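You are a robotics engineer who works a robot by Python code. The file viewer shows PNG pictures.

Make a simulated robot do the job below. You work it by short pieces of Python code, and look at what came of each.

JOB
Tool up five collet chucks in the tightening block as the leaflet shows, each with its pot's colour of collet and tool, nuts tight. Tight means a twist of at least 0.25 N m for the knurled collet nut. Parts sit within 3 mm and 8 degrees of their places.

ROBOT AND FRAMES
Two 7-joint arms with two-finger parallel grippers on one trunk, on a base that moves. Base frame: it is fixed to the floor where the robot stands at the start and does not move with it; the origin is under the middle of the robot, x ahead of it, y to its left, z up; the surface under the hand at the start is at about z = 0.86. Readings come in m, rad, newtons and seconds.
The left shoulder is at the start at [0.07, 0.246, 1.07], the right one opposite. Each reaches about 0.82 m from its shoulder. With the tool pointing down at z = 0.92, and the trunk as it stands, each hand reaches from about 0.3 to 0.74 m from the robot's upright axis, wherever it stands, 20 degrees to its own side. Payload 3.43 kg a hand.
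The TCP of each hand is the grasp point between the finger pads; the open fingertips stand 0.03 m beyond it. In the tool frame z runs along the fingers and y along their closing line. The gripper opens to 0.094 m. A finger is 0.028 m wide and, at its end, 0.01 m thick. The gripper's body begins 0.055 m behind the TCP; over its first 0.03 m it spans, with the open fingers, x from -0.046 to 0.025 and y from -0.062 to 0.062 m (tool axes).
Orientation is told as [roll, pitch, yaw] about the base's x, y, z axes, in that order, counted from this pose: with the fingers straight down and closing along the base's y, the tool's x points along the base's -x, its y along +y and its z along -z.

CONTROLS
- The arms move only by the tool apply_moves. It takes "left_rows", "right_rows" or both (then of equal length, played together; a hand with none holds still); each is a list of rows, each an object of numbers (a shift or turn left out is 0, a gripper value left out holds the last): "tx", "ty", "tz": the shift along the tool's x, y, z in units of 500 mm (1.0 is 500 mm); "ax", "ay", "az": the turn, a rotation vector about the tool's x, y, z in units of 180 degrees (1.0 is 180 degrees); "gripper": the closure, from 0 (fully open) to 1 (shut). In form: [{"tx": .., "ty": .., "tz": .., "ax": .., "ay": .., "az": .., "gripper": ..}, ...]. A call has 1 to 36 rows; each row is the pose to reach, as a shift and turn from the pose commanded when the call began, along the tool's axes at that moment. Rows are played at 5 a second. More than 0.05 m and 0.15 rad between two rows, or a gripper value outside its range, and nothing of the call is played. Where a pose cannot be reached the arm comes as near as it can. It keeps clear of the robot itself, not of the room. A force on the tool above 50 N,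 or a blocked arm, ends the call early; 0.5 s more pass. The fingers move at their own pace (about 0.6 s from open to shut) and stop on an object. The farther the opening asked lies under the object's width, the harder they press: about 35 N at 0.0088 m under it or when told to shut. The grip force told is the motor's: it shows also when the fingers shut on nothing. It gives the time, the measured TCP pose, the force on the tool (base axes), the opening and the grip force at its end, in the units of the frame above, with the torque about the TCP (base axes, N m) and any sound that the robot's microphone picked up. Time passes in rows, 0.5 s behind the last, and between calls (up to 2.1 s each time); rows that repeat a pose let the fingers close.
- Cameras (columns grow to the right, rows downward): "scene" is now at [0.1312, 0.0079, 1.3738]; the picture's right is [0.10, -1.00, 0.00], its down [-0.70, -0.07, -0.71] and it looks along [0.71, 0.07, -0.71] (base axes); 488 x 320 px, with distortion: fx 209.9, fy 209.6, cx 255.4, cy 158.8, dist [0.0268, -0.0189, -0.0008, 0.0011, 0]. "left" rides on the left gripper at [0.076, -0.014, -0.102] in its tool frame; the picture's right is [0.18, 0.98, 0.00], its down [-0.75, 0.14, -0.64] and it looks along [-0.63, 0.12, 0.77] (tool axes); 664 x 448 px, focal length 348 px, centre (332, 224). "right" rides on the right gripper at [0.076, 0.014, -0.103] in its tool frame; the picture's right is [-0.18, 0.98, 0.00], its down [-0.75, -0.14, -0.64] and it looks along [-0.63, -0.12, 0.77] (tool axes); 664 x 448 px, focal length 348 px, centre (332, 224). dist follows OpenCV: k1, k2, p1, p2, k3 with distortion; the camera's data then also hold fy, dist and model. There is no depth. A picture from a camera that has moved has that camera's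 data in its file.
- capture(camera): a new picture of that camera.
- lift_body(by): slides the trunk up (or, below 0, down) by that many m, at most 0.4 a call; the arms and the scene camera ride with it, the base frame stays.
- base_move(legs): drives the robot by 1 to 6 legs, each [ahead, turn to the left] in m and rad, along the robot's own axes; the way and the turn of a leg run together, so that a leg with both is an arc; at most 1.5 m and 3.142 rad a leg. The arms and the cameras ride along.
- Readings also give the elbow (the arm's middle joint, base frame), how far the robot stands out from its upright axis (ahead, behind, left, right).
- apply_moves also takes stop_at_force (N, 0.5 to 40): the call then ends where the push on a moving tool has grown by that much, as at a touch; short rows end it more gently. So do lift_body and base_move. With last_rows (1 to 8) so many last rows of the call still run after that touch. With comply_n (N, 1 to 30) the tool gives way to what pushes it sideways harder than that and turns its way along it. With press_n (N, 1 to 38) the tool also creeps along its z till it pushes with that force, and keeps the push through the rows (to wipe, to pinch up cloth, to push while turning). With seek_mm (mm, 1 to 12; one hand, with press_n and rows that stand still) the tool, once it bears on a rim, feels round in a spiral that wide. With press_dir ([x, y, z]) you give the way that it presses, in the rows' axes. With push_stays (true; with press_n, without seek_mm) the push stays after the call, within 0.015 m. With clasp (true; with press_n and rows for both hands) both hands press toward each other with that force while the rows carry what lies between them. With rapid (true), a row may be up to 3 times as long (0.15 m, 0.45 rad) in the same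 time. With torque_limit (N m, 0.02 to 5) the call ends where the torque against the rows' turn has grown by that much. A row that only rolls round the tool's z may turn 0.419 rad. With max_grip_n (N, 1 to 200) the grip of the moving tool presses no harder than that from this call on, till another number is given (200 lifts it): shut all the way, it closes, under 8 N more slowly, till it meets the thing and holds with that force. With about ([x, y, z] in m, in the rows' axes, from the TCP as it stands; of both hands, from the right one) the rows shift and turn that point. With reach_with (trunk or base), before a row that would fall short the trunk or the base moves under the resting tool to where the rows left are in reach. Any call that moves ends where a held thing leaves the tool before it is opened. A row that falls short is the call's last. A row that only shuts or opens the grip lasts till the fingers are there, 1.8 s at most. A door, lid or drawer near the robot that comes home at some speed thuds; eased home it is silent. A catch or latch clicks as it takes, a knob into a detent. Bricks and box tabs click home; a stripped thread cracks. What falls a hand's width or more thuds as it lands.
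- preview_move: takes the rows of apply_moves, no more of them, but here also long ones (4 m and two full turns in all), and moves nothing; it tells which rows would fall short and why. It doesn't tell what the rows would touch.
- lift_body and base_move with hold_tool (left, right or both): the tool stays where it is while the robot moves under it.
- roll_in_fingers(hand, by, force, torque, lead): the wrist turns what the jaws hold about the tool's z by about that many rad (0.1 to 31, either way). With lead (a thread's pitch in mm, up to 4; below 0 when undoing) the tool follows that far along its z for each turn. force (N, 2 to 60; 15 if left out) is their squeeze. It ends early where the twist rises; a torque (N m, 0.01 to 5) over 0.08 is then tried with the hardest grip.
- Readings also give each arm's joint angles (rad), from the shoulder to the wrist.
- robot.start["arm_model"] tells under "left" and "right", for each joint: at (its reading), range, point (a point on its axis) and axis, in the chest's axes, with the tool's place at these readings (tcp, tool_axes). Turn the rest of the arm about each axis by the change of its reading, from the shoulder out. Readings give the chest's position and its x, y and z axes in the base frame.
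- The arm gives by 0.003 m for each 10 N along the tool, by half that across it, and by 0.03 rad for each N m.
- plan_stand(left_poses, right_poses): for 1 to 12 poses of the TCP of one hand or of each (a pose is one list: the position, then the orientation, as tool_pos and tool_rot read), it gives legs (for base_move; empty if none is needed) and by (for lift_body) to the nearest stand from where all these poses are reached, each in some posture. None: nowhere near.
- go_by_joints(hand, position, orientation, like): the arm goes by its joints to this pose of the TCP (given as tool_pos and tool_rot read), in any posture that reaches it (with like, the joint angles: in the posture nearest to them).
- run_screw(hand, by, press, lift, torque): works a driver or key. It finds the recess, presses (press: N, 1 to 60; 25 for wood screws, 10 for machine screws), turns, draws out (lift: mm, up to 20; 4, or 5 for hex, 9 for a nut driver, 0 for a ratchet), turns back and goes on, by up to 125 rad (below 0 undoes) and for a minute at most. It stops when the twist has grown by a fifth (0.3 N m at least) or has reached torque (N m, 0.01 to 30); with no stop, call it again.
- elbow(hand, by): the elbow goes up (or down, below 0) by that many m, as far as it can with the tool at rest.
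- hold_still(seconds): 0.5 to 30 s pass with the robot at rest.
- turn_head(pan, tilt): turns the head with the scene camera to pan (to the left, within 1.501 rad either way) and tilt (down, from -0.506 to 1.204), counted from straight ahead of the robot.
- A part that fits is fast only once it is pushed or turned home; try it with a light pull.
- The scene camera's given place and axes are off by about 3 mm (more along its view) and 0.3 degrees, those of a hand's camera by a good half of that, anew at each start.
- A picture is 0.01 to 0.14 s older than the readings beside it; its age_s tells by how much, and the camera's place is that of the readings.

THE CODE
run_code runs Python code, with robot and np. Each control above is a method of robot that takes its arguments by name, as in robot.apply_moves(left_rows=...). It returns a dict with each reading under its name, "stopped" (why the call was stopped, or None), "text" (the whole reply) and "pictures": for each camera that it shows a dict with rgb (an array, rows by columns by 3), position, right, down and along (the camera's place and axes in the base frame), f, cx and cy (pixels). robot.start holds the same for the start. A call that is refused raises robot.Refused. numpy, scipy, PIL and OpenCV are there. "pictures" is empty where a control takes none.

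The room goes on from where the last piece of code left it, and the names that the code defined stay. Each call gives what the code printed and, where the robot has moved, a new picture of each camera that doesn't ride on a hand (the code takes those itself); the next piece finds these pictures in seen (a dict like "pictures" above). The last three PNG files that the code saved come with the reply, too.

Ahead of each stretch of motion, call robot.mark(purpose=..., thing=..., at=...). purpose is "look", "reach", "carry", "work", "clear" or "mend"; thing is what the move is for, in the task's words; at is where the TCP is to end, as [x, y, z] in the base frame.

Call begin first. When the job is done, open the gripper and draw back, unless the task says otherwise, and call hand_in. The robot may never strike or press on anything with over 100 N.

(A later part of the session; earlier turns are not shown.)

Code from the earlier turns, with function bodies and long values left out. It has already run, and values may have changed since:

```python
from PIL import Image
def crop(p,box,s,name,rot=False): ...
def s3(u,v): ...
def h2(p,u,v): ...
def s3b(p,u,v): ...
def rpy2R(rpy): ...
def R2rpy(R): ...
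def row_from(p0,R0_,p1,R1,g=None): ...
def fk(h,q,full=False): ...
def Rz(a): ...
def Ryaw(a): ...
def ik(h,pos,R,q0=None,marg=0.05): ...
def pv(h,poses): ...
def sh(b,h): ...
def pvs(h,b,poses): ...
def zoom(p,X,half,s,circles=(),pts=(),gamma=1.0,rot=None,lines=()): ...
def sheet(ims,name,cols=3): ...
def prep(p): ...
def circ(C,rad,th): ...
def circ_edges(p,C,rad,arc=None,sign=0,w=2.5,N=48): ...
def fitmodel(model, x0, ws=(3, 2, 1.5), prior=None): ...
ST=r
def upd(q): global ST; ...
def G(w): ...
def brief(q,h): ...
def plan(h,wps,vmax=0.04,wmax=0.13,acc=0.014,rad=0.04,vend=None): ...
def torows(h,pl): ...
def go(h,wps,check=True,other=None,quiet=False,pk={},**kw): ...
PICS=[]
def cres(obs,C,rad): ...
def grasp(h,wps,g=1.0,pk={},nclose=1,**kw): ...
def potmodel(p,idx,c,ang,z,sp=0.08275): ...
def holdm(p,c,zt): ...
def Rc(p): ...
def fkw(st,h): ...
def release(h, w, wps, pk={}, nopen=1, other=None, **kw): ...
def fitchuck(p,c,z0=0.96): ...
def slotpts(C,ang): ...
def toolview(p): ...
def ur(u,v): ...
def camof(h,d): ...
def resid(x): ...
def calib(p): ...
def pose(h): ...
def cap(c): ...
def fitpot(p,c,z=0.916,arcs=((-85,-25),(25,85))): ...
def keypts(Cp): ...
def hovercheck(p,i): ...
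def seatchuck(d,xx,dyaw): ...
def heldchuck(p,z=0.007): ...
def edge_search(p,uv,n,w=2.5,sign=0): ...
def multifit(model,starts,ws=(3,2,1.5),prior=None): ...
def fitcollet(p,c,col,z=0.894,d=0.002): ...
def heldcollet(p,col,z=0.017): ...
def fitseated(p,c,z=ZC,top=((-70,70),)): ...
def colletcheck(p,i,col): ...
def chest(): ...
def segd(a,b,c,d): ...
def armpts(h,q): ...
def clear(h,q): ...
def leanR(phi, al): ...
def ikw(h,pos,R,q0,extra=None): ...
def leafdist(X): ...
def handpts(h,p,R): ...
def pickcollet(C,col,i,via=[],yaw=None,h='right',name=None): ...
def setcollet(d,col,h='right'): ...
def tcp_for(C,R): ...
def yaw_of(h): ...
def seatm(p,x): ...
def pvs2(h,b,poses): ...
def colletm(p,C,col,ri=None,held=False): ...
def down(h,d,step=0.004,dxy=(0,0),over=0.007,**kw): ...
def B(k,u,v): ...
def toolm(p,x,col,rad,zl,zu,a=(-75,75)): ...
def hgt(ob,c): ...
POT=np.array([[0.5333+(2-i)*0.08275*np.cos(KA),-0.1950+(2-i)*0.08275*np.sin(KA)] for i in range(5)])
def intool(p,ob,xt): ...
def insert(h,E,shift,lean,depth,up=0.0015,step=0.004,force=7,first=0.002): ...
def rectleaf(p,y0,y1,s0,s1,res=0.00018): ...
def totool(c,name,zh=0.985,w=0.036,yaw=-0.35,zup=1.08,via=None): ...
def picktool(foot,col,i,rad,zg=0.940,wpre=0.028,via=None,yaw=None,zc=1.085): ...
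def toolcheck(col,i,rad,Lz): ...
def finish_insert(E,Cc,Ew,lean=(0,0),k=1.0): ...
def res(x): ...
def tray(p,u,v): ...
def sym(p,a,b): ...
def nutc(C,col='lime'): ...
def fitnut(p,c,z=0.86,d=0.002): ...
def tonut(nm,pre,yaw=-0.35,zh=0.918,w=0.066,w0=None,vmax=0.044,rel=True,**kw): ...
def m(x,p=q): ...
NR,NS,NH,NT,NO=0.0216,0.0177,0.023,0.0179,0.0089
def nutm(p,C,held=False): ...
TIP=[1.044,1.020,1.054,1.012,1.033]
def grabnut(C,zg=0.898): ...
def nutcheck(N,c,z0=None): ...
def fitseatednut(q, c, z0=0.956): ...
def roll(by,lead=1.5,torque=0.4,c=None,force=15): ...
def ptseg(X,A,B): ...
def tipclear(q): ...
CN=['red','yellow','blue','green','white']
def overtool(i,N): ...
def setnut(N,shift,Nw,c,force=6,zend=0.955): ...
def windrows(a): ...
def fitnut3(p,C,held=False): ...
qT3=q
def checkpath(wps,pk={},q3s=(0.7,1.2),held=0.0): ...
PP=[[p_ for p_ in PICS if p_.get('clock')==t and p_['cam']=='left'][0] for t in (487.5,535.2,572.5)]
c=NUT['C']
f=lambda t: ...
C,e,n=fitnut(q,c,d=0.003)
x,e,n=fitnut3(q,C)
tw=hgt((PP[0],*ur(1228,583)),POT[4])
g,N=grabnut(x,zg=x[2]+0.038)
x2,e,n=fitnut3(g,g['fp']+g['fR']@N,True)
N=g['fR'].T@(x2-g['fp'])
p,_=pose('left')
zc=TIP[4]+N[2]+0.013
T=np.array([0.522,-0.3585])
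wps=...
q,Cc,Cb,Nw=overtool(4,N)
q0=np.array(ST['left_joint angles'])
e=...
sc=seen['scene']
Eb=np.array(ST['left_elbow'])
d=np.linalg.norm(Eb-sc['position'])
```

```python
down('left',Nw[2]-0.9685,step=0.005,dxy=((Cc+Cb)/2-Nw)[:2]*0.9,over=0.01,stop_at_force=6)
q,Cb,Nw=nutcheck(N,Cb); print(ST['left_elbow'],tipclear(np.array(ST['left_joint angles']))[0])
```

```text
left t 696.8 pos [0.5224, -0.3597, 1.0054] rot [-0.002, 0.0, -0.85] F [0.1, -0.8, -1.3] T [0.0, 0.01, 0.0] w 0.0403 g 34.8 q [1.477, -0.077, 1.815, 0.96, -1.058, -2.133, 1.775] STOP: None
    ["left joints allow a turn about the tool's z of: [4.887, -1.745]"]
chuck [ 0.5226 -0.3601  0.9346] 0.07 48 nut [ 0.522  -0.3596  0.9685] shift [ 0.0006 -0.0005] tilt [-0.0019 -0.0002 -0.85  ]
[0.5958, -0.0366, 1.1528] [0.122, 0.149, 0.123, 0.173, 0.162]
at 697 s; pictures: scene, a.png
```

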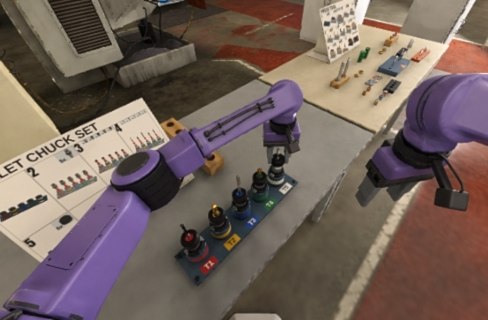

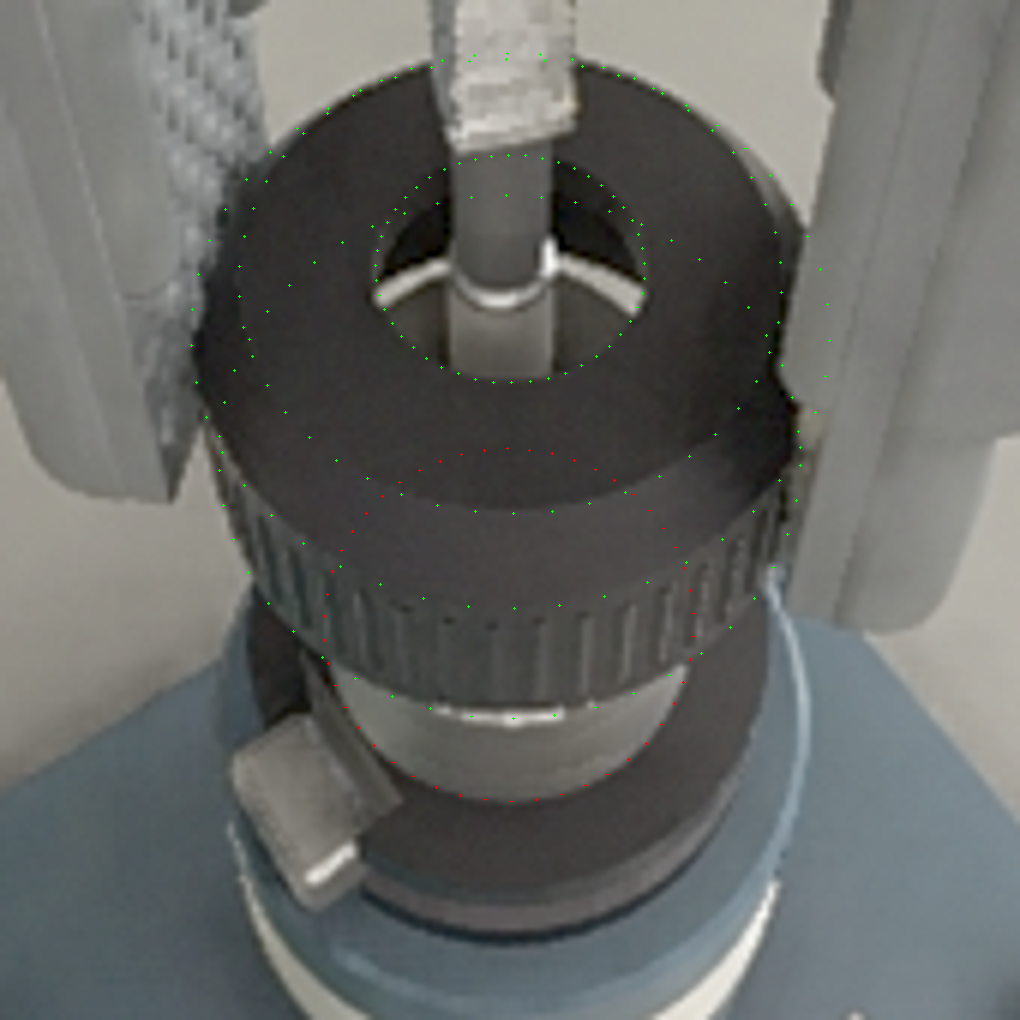

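```python
insert('left',N,(Cb-Nw)[:2]*0.7,(0,0),0.014,up=0,step=0.002,force=6)
q,Cb,Nw=nutcheck(N,Cb); print(fitseatednut(q,Cb,0.959),ST['left_elbow'],tipclear(np.array(ST['left_joint angles']))[0])
```

```text
left t 699.0 pos [0.5236, -0.3592, 0.9966] rot [0.001, 0.0, -0.852] F [0.2, -0.3, -0.2] T [-0.01, -0.11, 0.0] w 0.0403 g 34.9 q [1.468, -0.077, 1.798, 0.953, -1.075, -2.101, 1.754] STOP: stopped in row 8 (left hand): the force on the tool changed by as much as was asked; the commanded pose now lies on the row's line, as far along as the tool got
    ["left joints allow a turn about the tool's z of: [4.887, -1.745]", "stopped in row 8 (left hand): the force on the tool changed by as much as was asked; the commanded pose now lies on the row's line, as far along as the tool got"]
chuck [ 0.5229 -0.3599  0.9346] 0.08 48 nut [ 0.5229 -0.3599  0.9594] shift [ 0. -0.] tilt [ 0.0014 -0.0006 -0.8521]
(array([ 0.523 , -0.36  ,  0.9594]), 0.11, 192) [0.5945, -0.0352, 1.1482] [0.119, 0.145, 0.117, 0.165, 0.153]
at 699 s; pictures: scene, a.png
```

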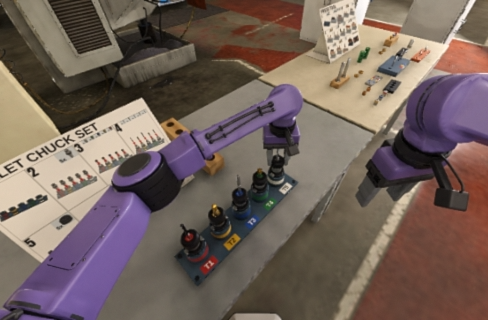

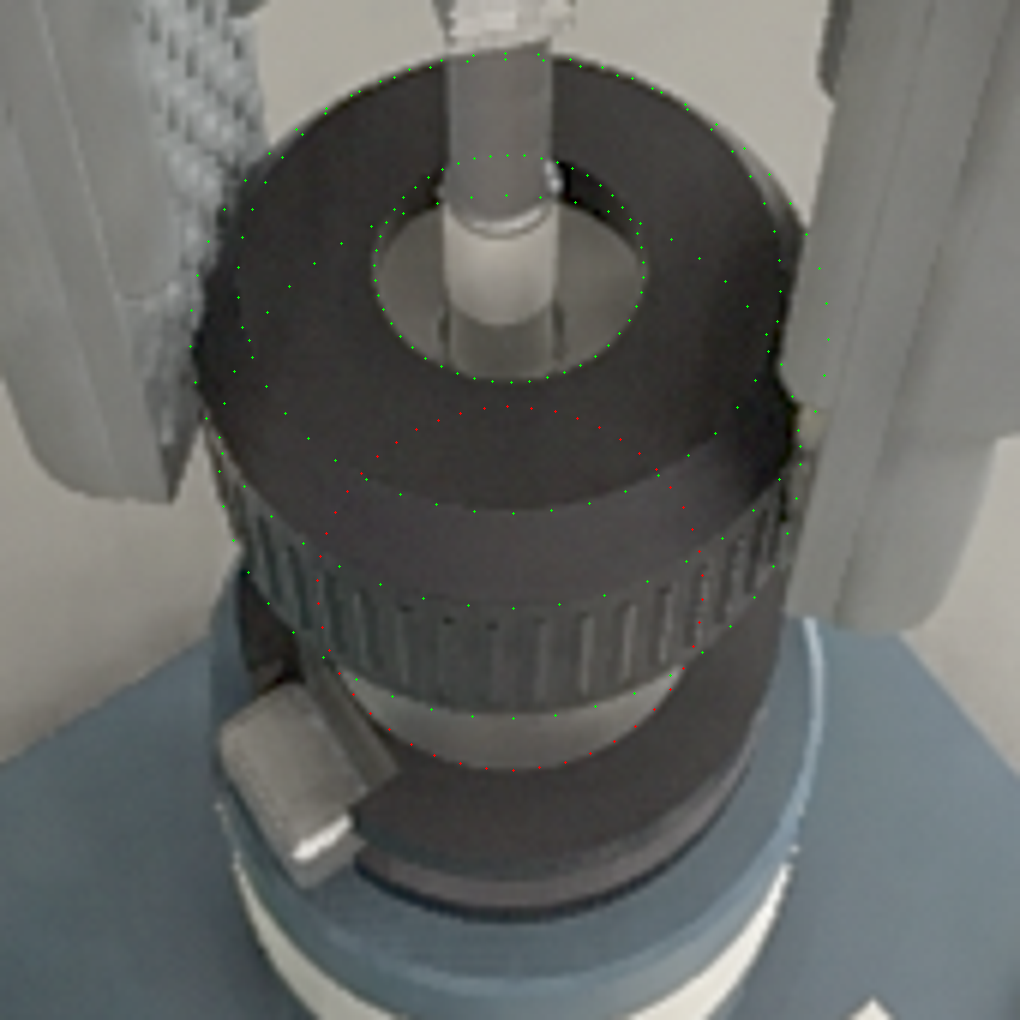

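```python
robot.mark(purpose='work',thing='screw the collet nut tight on T5',at=[Cb[0],Cb[1],0.992])
r=upd(robot.elbow(hand='left',by=0.06)); brief(r,'left'); print(r['left_elbow'])
q,Cb,Nw=nutcheck(N,Cb)
assert abs(Nw[2]-0.9594)<0.002 and np.linalg.norm((Cb-Nw)[:2])<0.0012
r,q,x=roll(27,lead=1.5); print(ST['left_elbow'],r['left_mean force']); crop(q,(0,0,664,448),2,'left.png',True)
```

```text
left t 700.2 pos [0.5236, -0.3592, 0.9965] rot [0.001, 0.0, -0.852] F [0.1, 0.5, 1.0] T [0.02, -0.12, -0.06] w 0.0403 g 35.2 q [1.726, -0.075, 1.354, 0.953, -0.757, -1.782, 1.587] STOP: None
[0.5964, -0.0306, 1.2092]
chuck [ 0.523  -0.3599  0.9346] 0.07 48 nut [ 0.523  -0.3599  0.9593] shift [ 0. -0.] tilt [ 0.0009 -0.0001 -0.8521]
left t 773.0 pos [0.5221, -0.36, 0.9906] rot [0.0, 0.007, 2.656] F [0.2, 0.6, 0.5] T [-0.02, -0.01, -0.02] w 0.0613 g 0.1 q [1.972, -0.201, 0.88, 0.955, -0.339, -1.492, -1.435] STOP: the twist at the wrist rose to the torque asked for
    ['fingers rolled: 19.007', 'strokes: 8', 'stopped: the twist at the wrist rose to the torque asked for']
nut [ 0.5228 -0.359   0.9549] 0.11 187 tcp [ 0.5226 -0.3595  0.9905] [-0.001   0.0061  2.6547]
[0.5623, -0.0377, 1.2617] [0.22, 0.01, 0.38]
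at 773 s; pictures: scene, a.png, left.png
```

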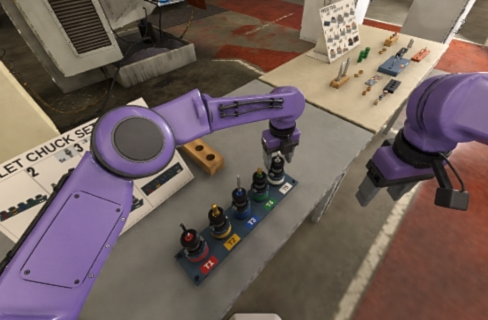

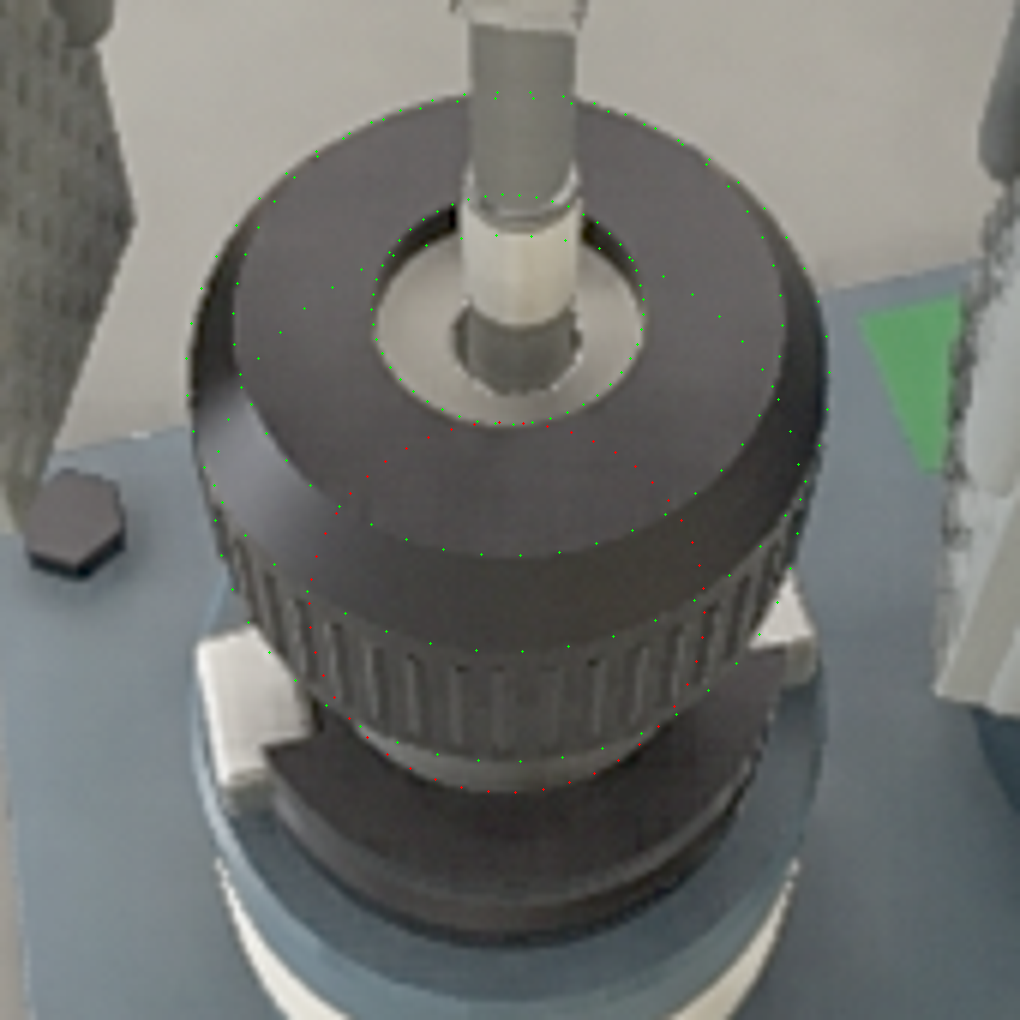

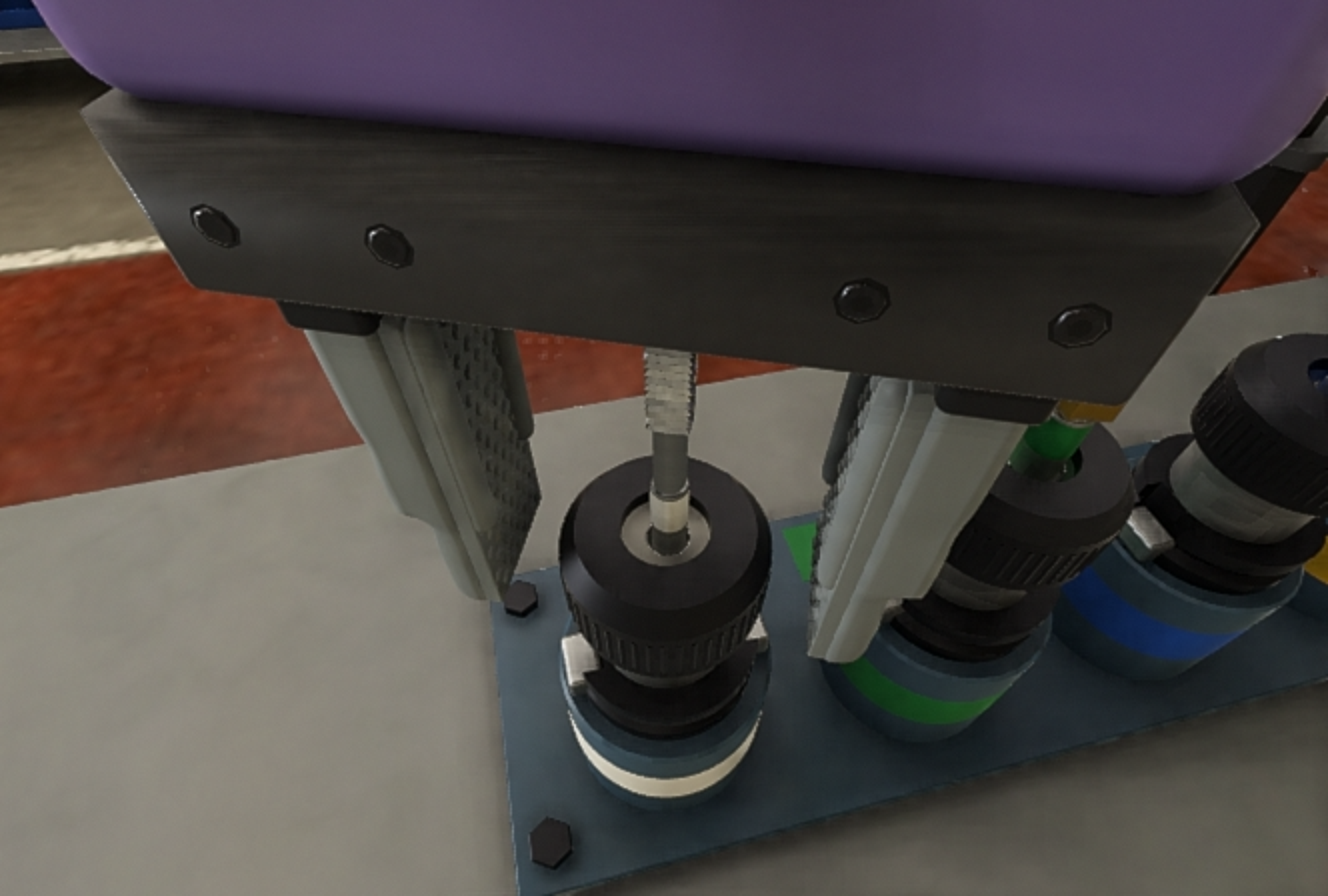

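```python
p,_=pose('left'); y=yaw_of('left')
robot.mark(purpose='clear',thing='collet chucks in the tightening block',at=[0.60,-0.2,1.17])
go('left',[dict(p=(p[0],p[1],1.10),w=0.075,r=0.03),dict(p=(0.60,-0.2,1.17),yaw=y+0.42,w=0.09)],pk=dict(vmax=0.04))
qF=cap('left'); crop(qF,(0,0,664,448),2,'left.png',True)
sc=cap('scene'); zoom(sc,np.r_[POT[2],0.97],75,7,gamma=0.7,pts=[(np.r_[POT[i],z],'lime') for i in range(5) for z in (TIP[i],)])[0].save('b.png')
qR=cap('right'); crop(qR,(0,0,664,448),2,'right.png',True); print(ST['left_elbow'],ST['right_tool_pos'])
```

```text
left t 775.6 pos [0.6004, -0.1999, 1.1694] rot [0.007, 0.0, 3.072] F [-0.3, -0.3, 0.5] T [0.0, -0.01, 0.02] w 0.0892 g 0.2 q [2.574, 0.323, 0.822, 1.59, -0.131, -1.649, -1.037] STOP: None
    ["left joints allow a turn about the tool's z of: [3.142, -3.316]"]
[0.6188, 0.1378, 1.3975] [0.2573, -0.3145, 1.1216]
at 776 s; pictures: scene, left.png, b.png, right.png
```

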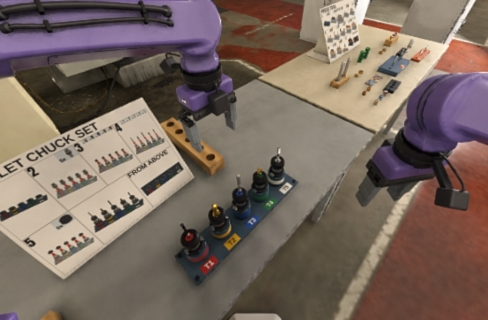

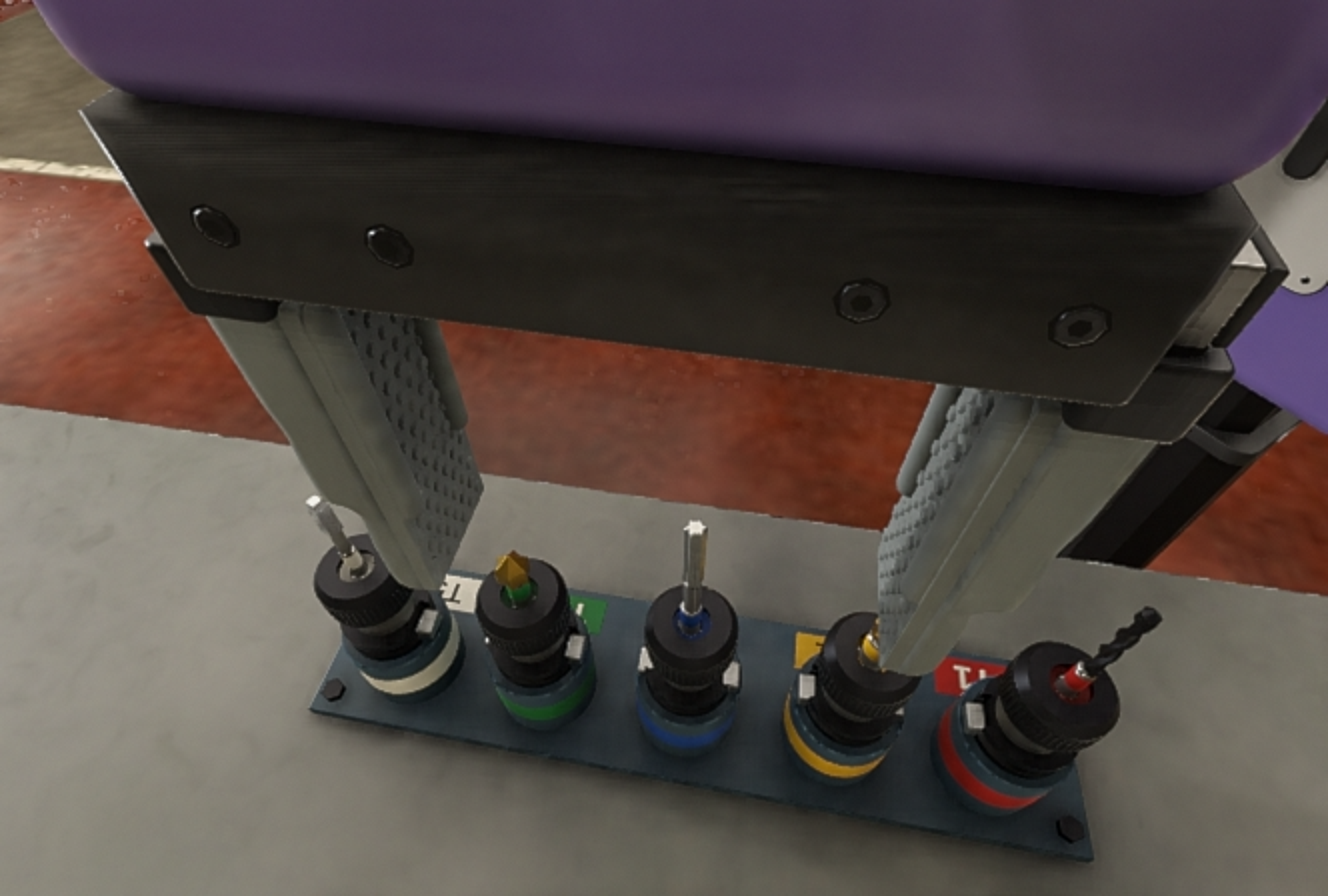

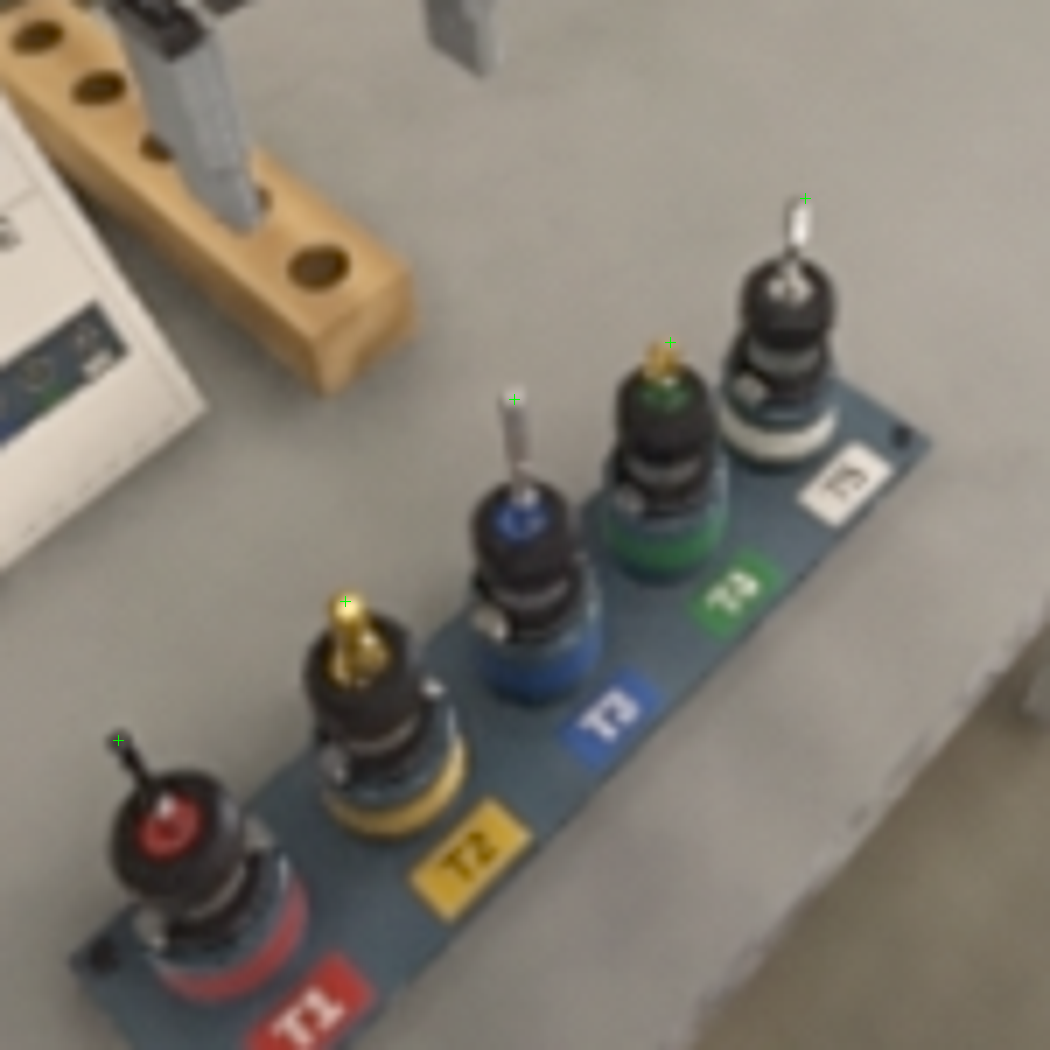

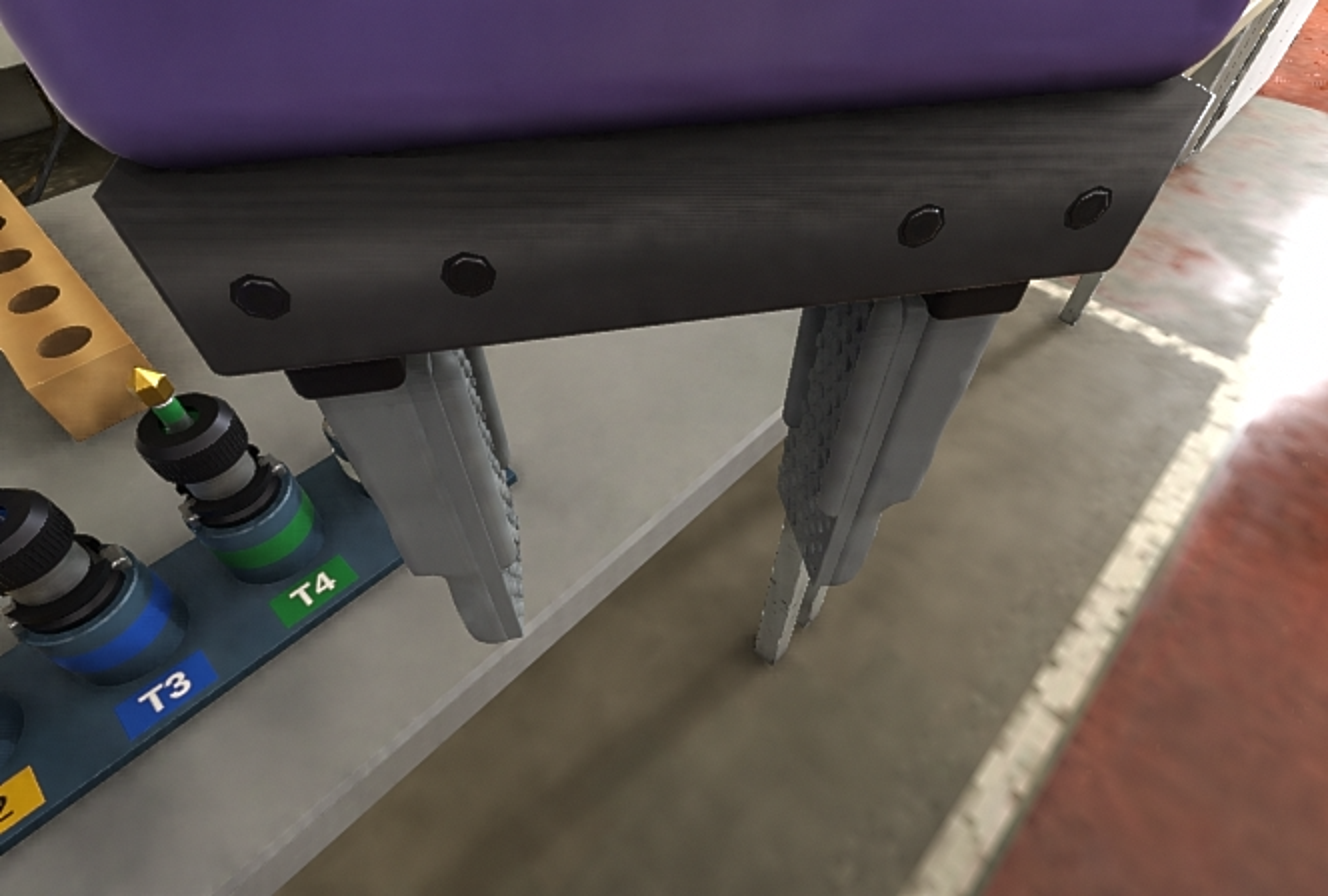

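```python
circs=[]
for i in range(5):
    circs+=nutc(np.r_[POT[i],0.9547])
for i,uv in ((0,(1149,614)),(2,(694,527)),(3,(513,551)),(4,(315,502))): 
    t=hgt((qF,*ur(*uv)),POT[i]); print(CN[i],'tip',t,'off axis',np.round(t[:2]-POT[i],4))
a,_=zoom(qF,np.r_[POT[2],0.96],235,4,gamma=0.6,circles=circs); a.crop((0,560,1880,1400)).save('a.png')
crop(qT3,(500,210,664,300),10,'b.png',True)
```

```text
red tip [ 0.5425 -0.0316  1.0405] off axis [-0.002  -0.0017]
blue tip [ 0.5334 -0.1965  1.0551] off axis [ 0.0001 -0.0015]
green tip [ 0.5259 -0.2745  1.012 ] off axis [-0.0017  0.0031]
white tip [ 0.5214 -0.3595  1.0288] off axis [-0.0007  0.0006]
at 776 s; pictures: a.png, b.png
```

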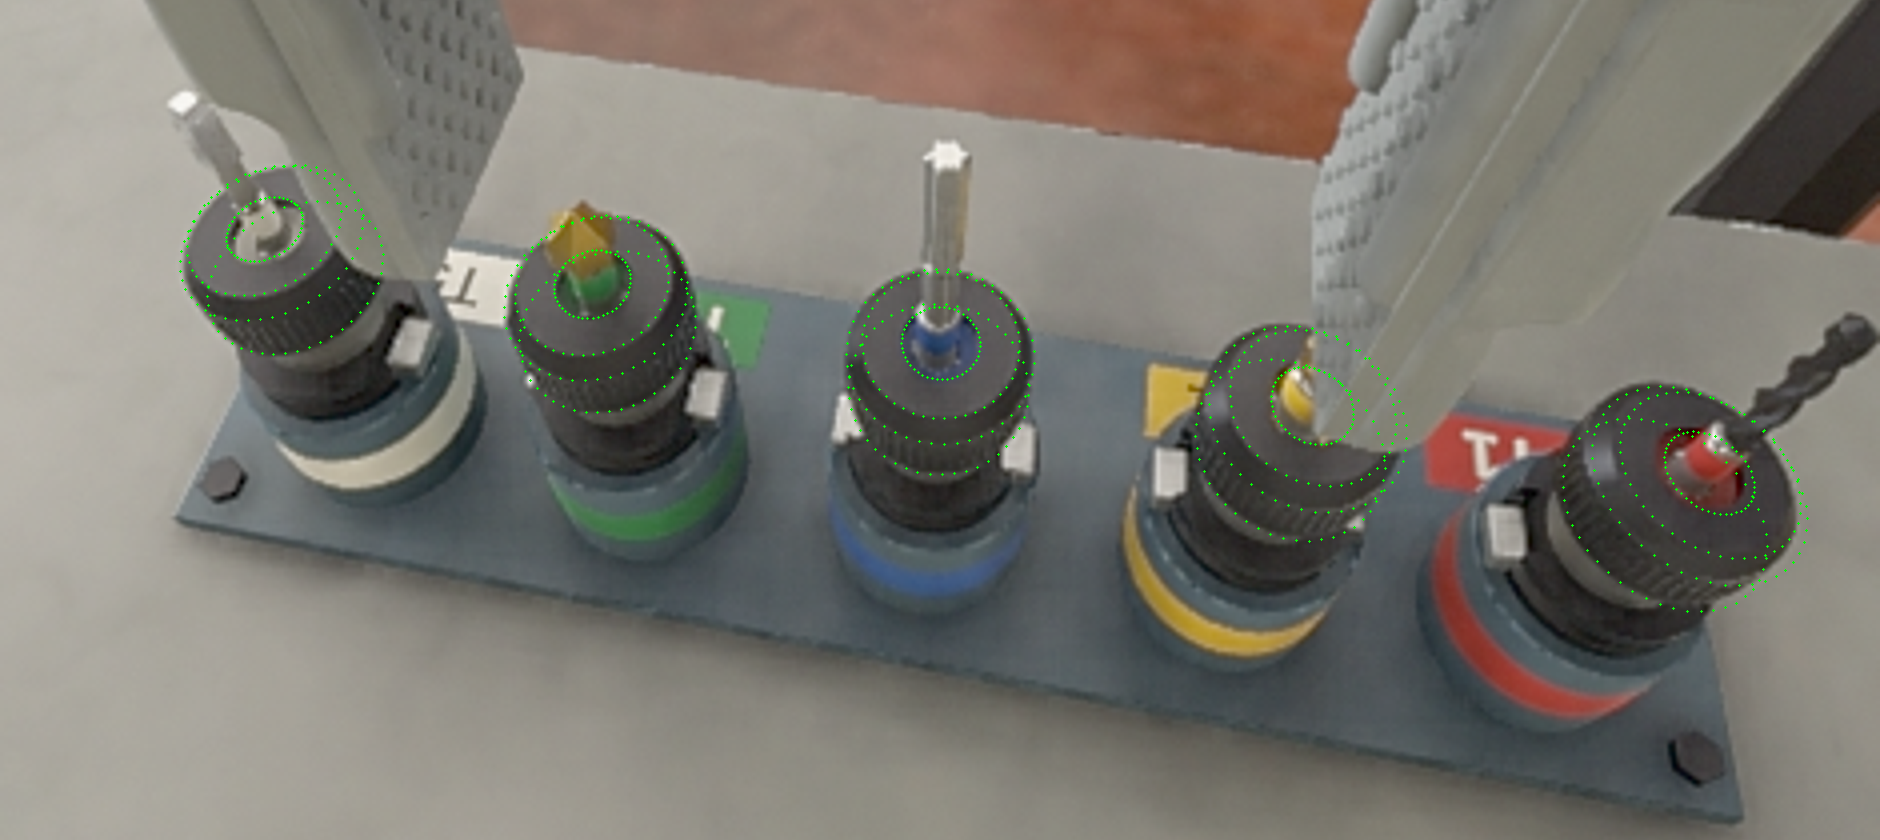

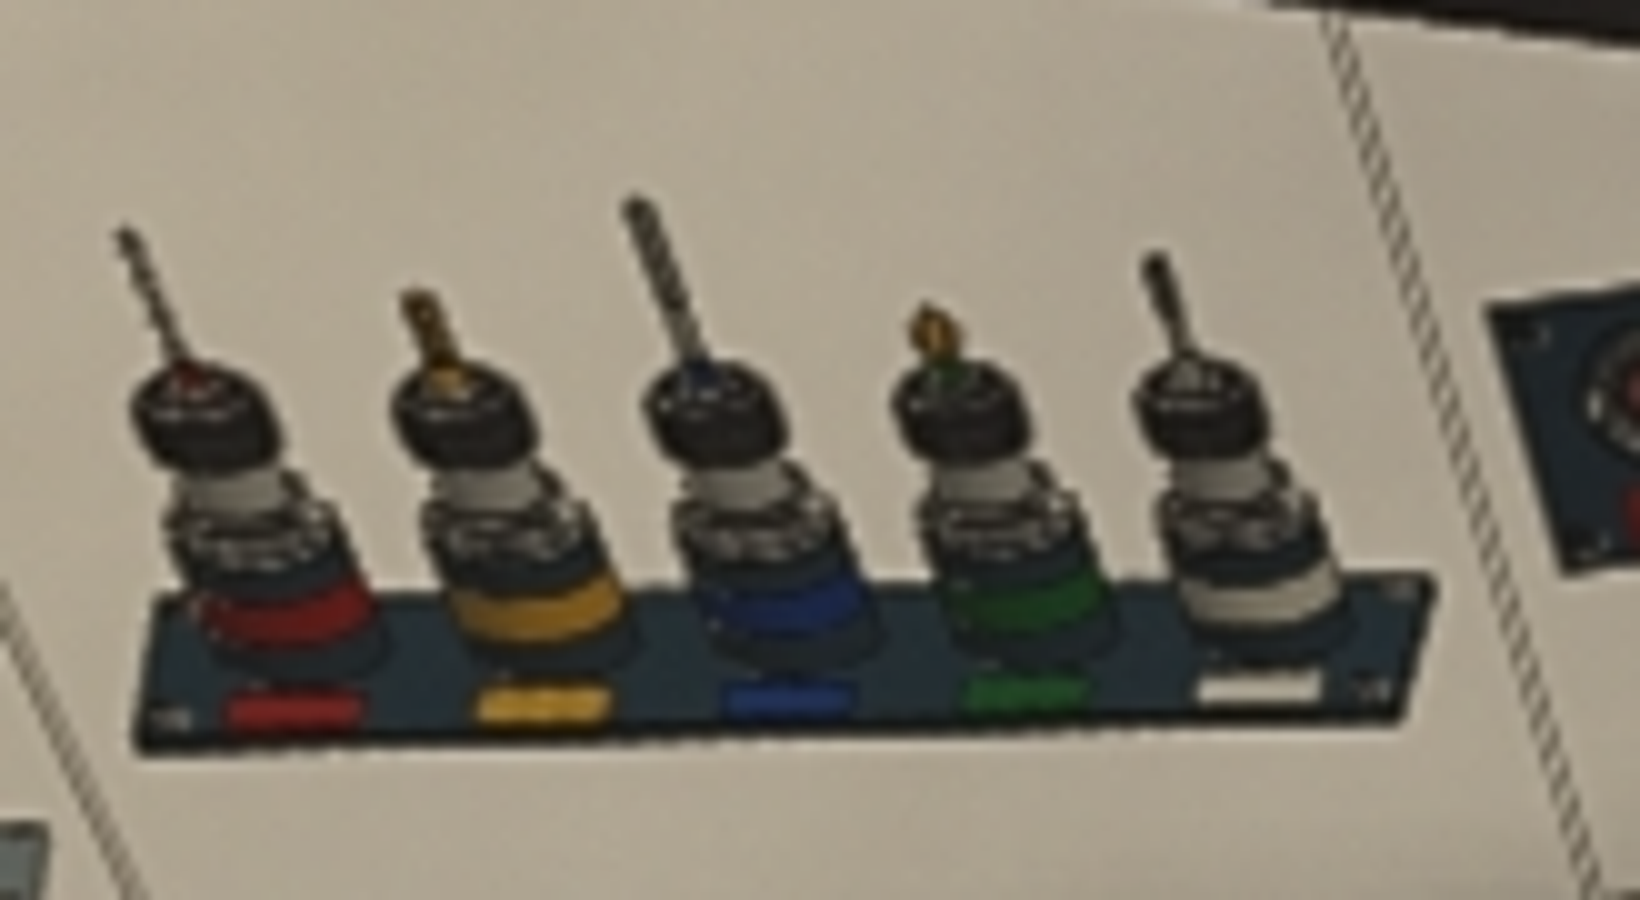

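```python
pG=[p_ for p_ in PICS if p_.get('clock')==678.3 and p_['cam']=='left'][0]
ims=[];B=[]
for p_ in (pG,qF,qR):
    x,e,n=multifit(lambda x:[(p_,[x[0],x[1],0.955+NH],NO,(-70,70),0),(p_,[x[0],x[1],0.955+NS],NR,(85,135),0),(p_,[x[0],x[1],0.955+NS],NR,(-135,-85),0),(p_,[x[0],x[1],0.955],NR,(-50,50),0)],[(POT[3][0]+a,POT[3][1]+b) for a in (-0.002,0,0.002) for b in (-0.002,0,0.002)])
    print(x,round(e,2),n)
    h=int(0.042*348/np.linalg.norm(p_['position']-np.r_[POT[3],0.99])); s=int(660/(2*h))
    im,bk=zoom(p_,np.r_[x,0.988],h,s,gamma=0.7,circles=nutc(np.r_[x,0.955])+[(np.r_[x,1.011],0.003,'red')],pts=[(np.r_[x,1.011],'blue')]); ims.append(im); B.append(bk)
W=Image.new('RGB',(1980,660)); [W.paste(im,(660*i,0)) for i,im in enumerate(ims)]; W.save('a.png')
```

```text
[ 0.5278 -0.2769] 0.24 175
[ 0.5279 -0.277 ] 0.24 178
[ 0.529  -0.2777] 0.16 185
at 776 s; pictures: a.png
```

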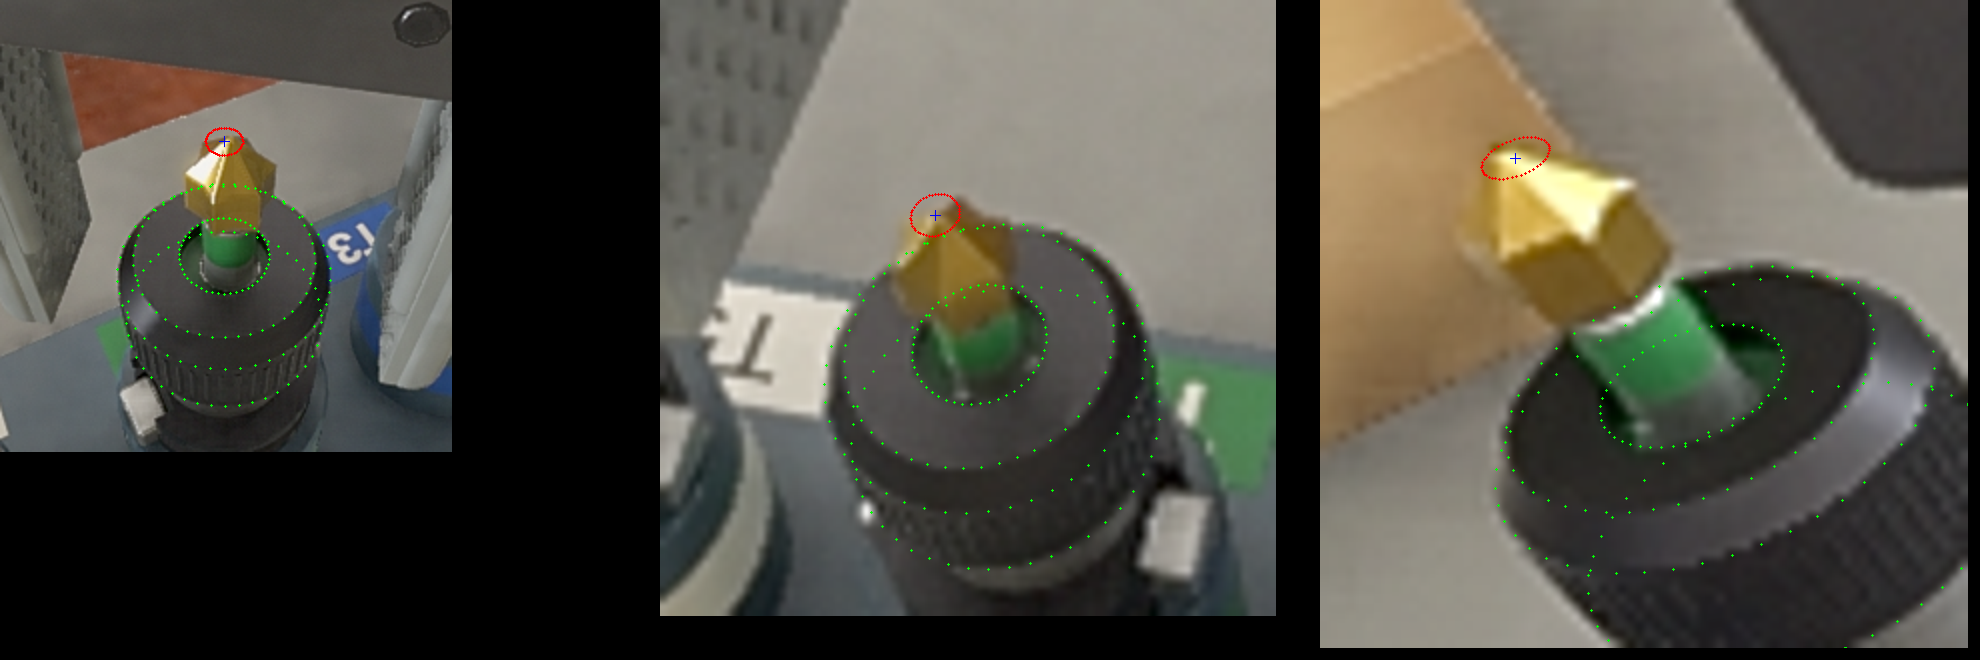

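Request:
hand_in()

```text
Handed in.
```

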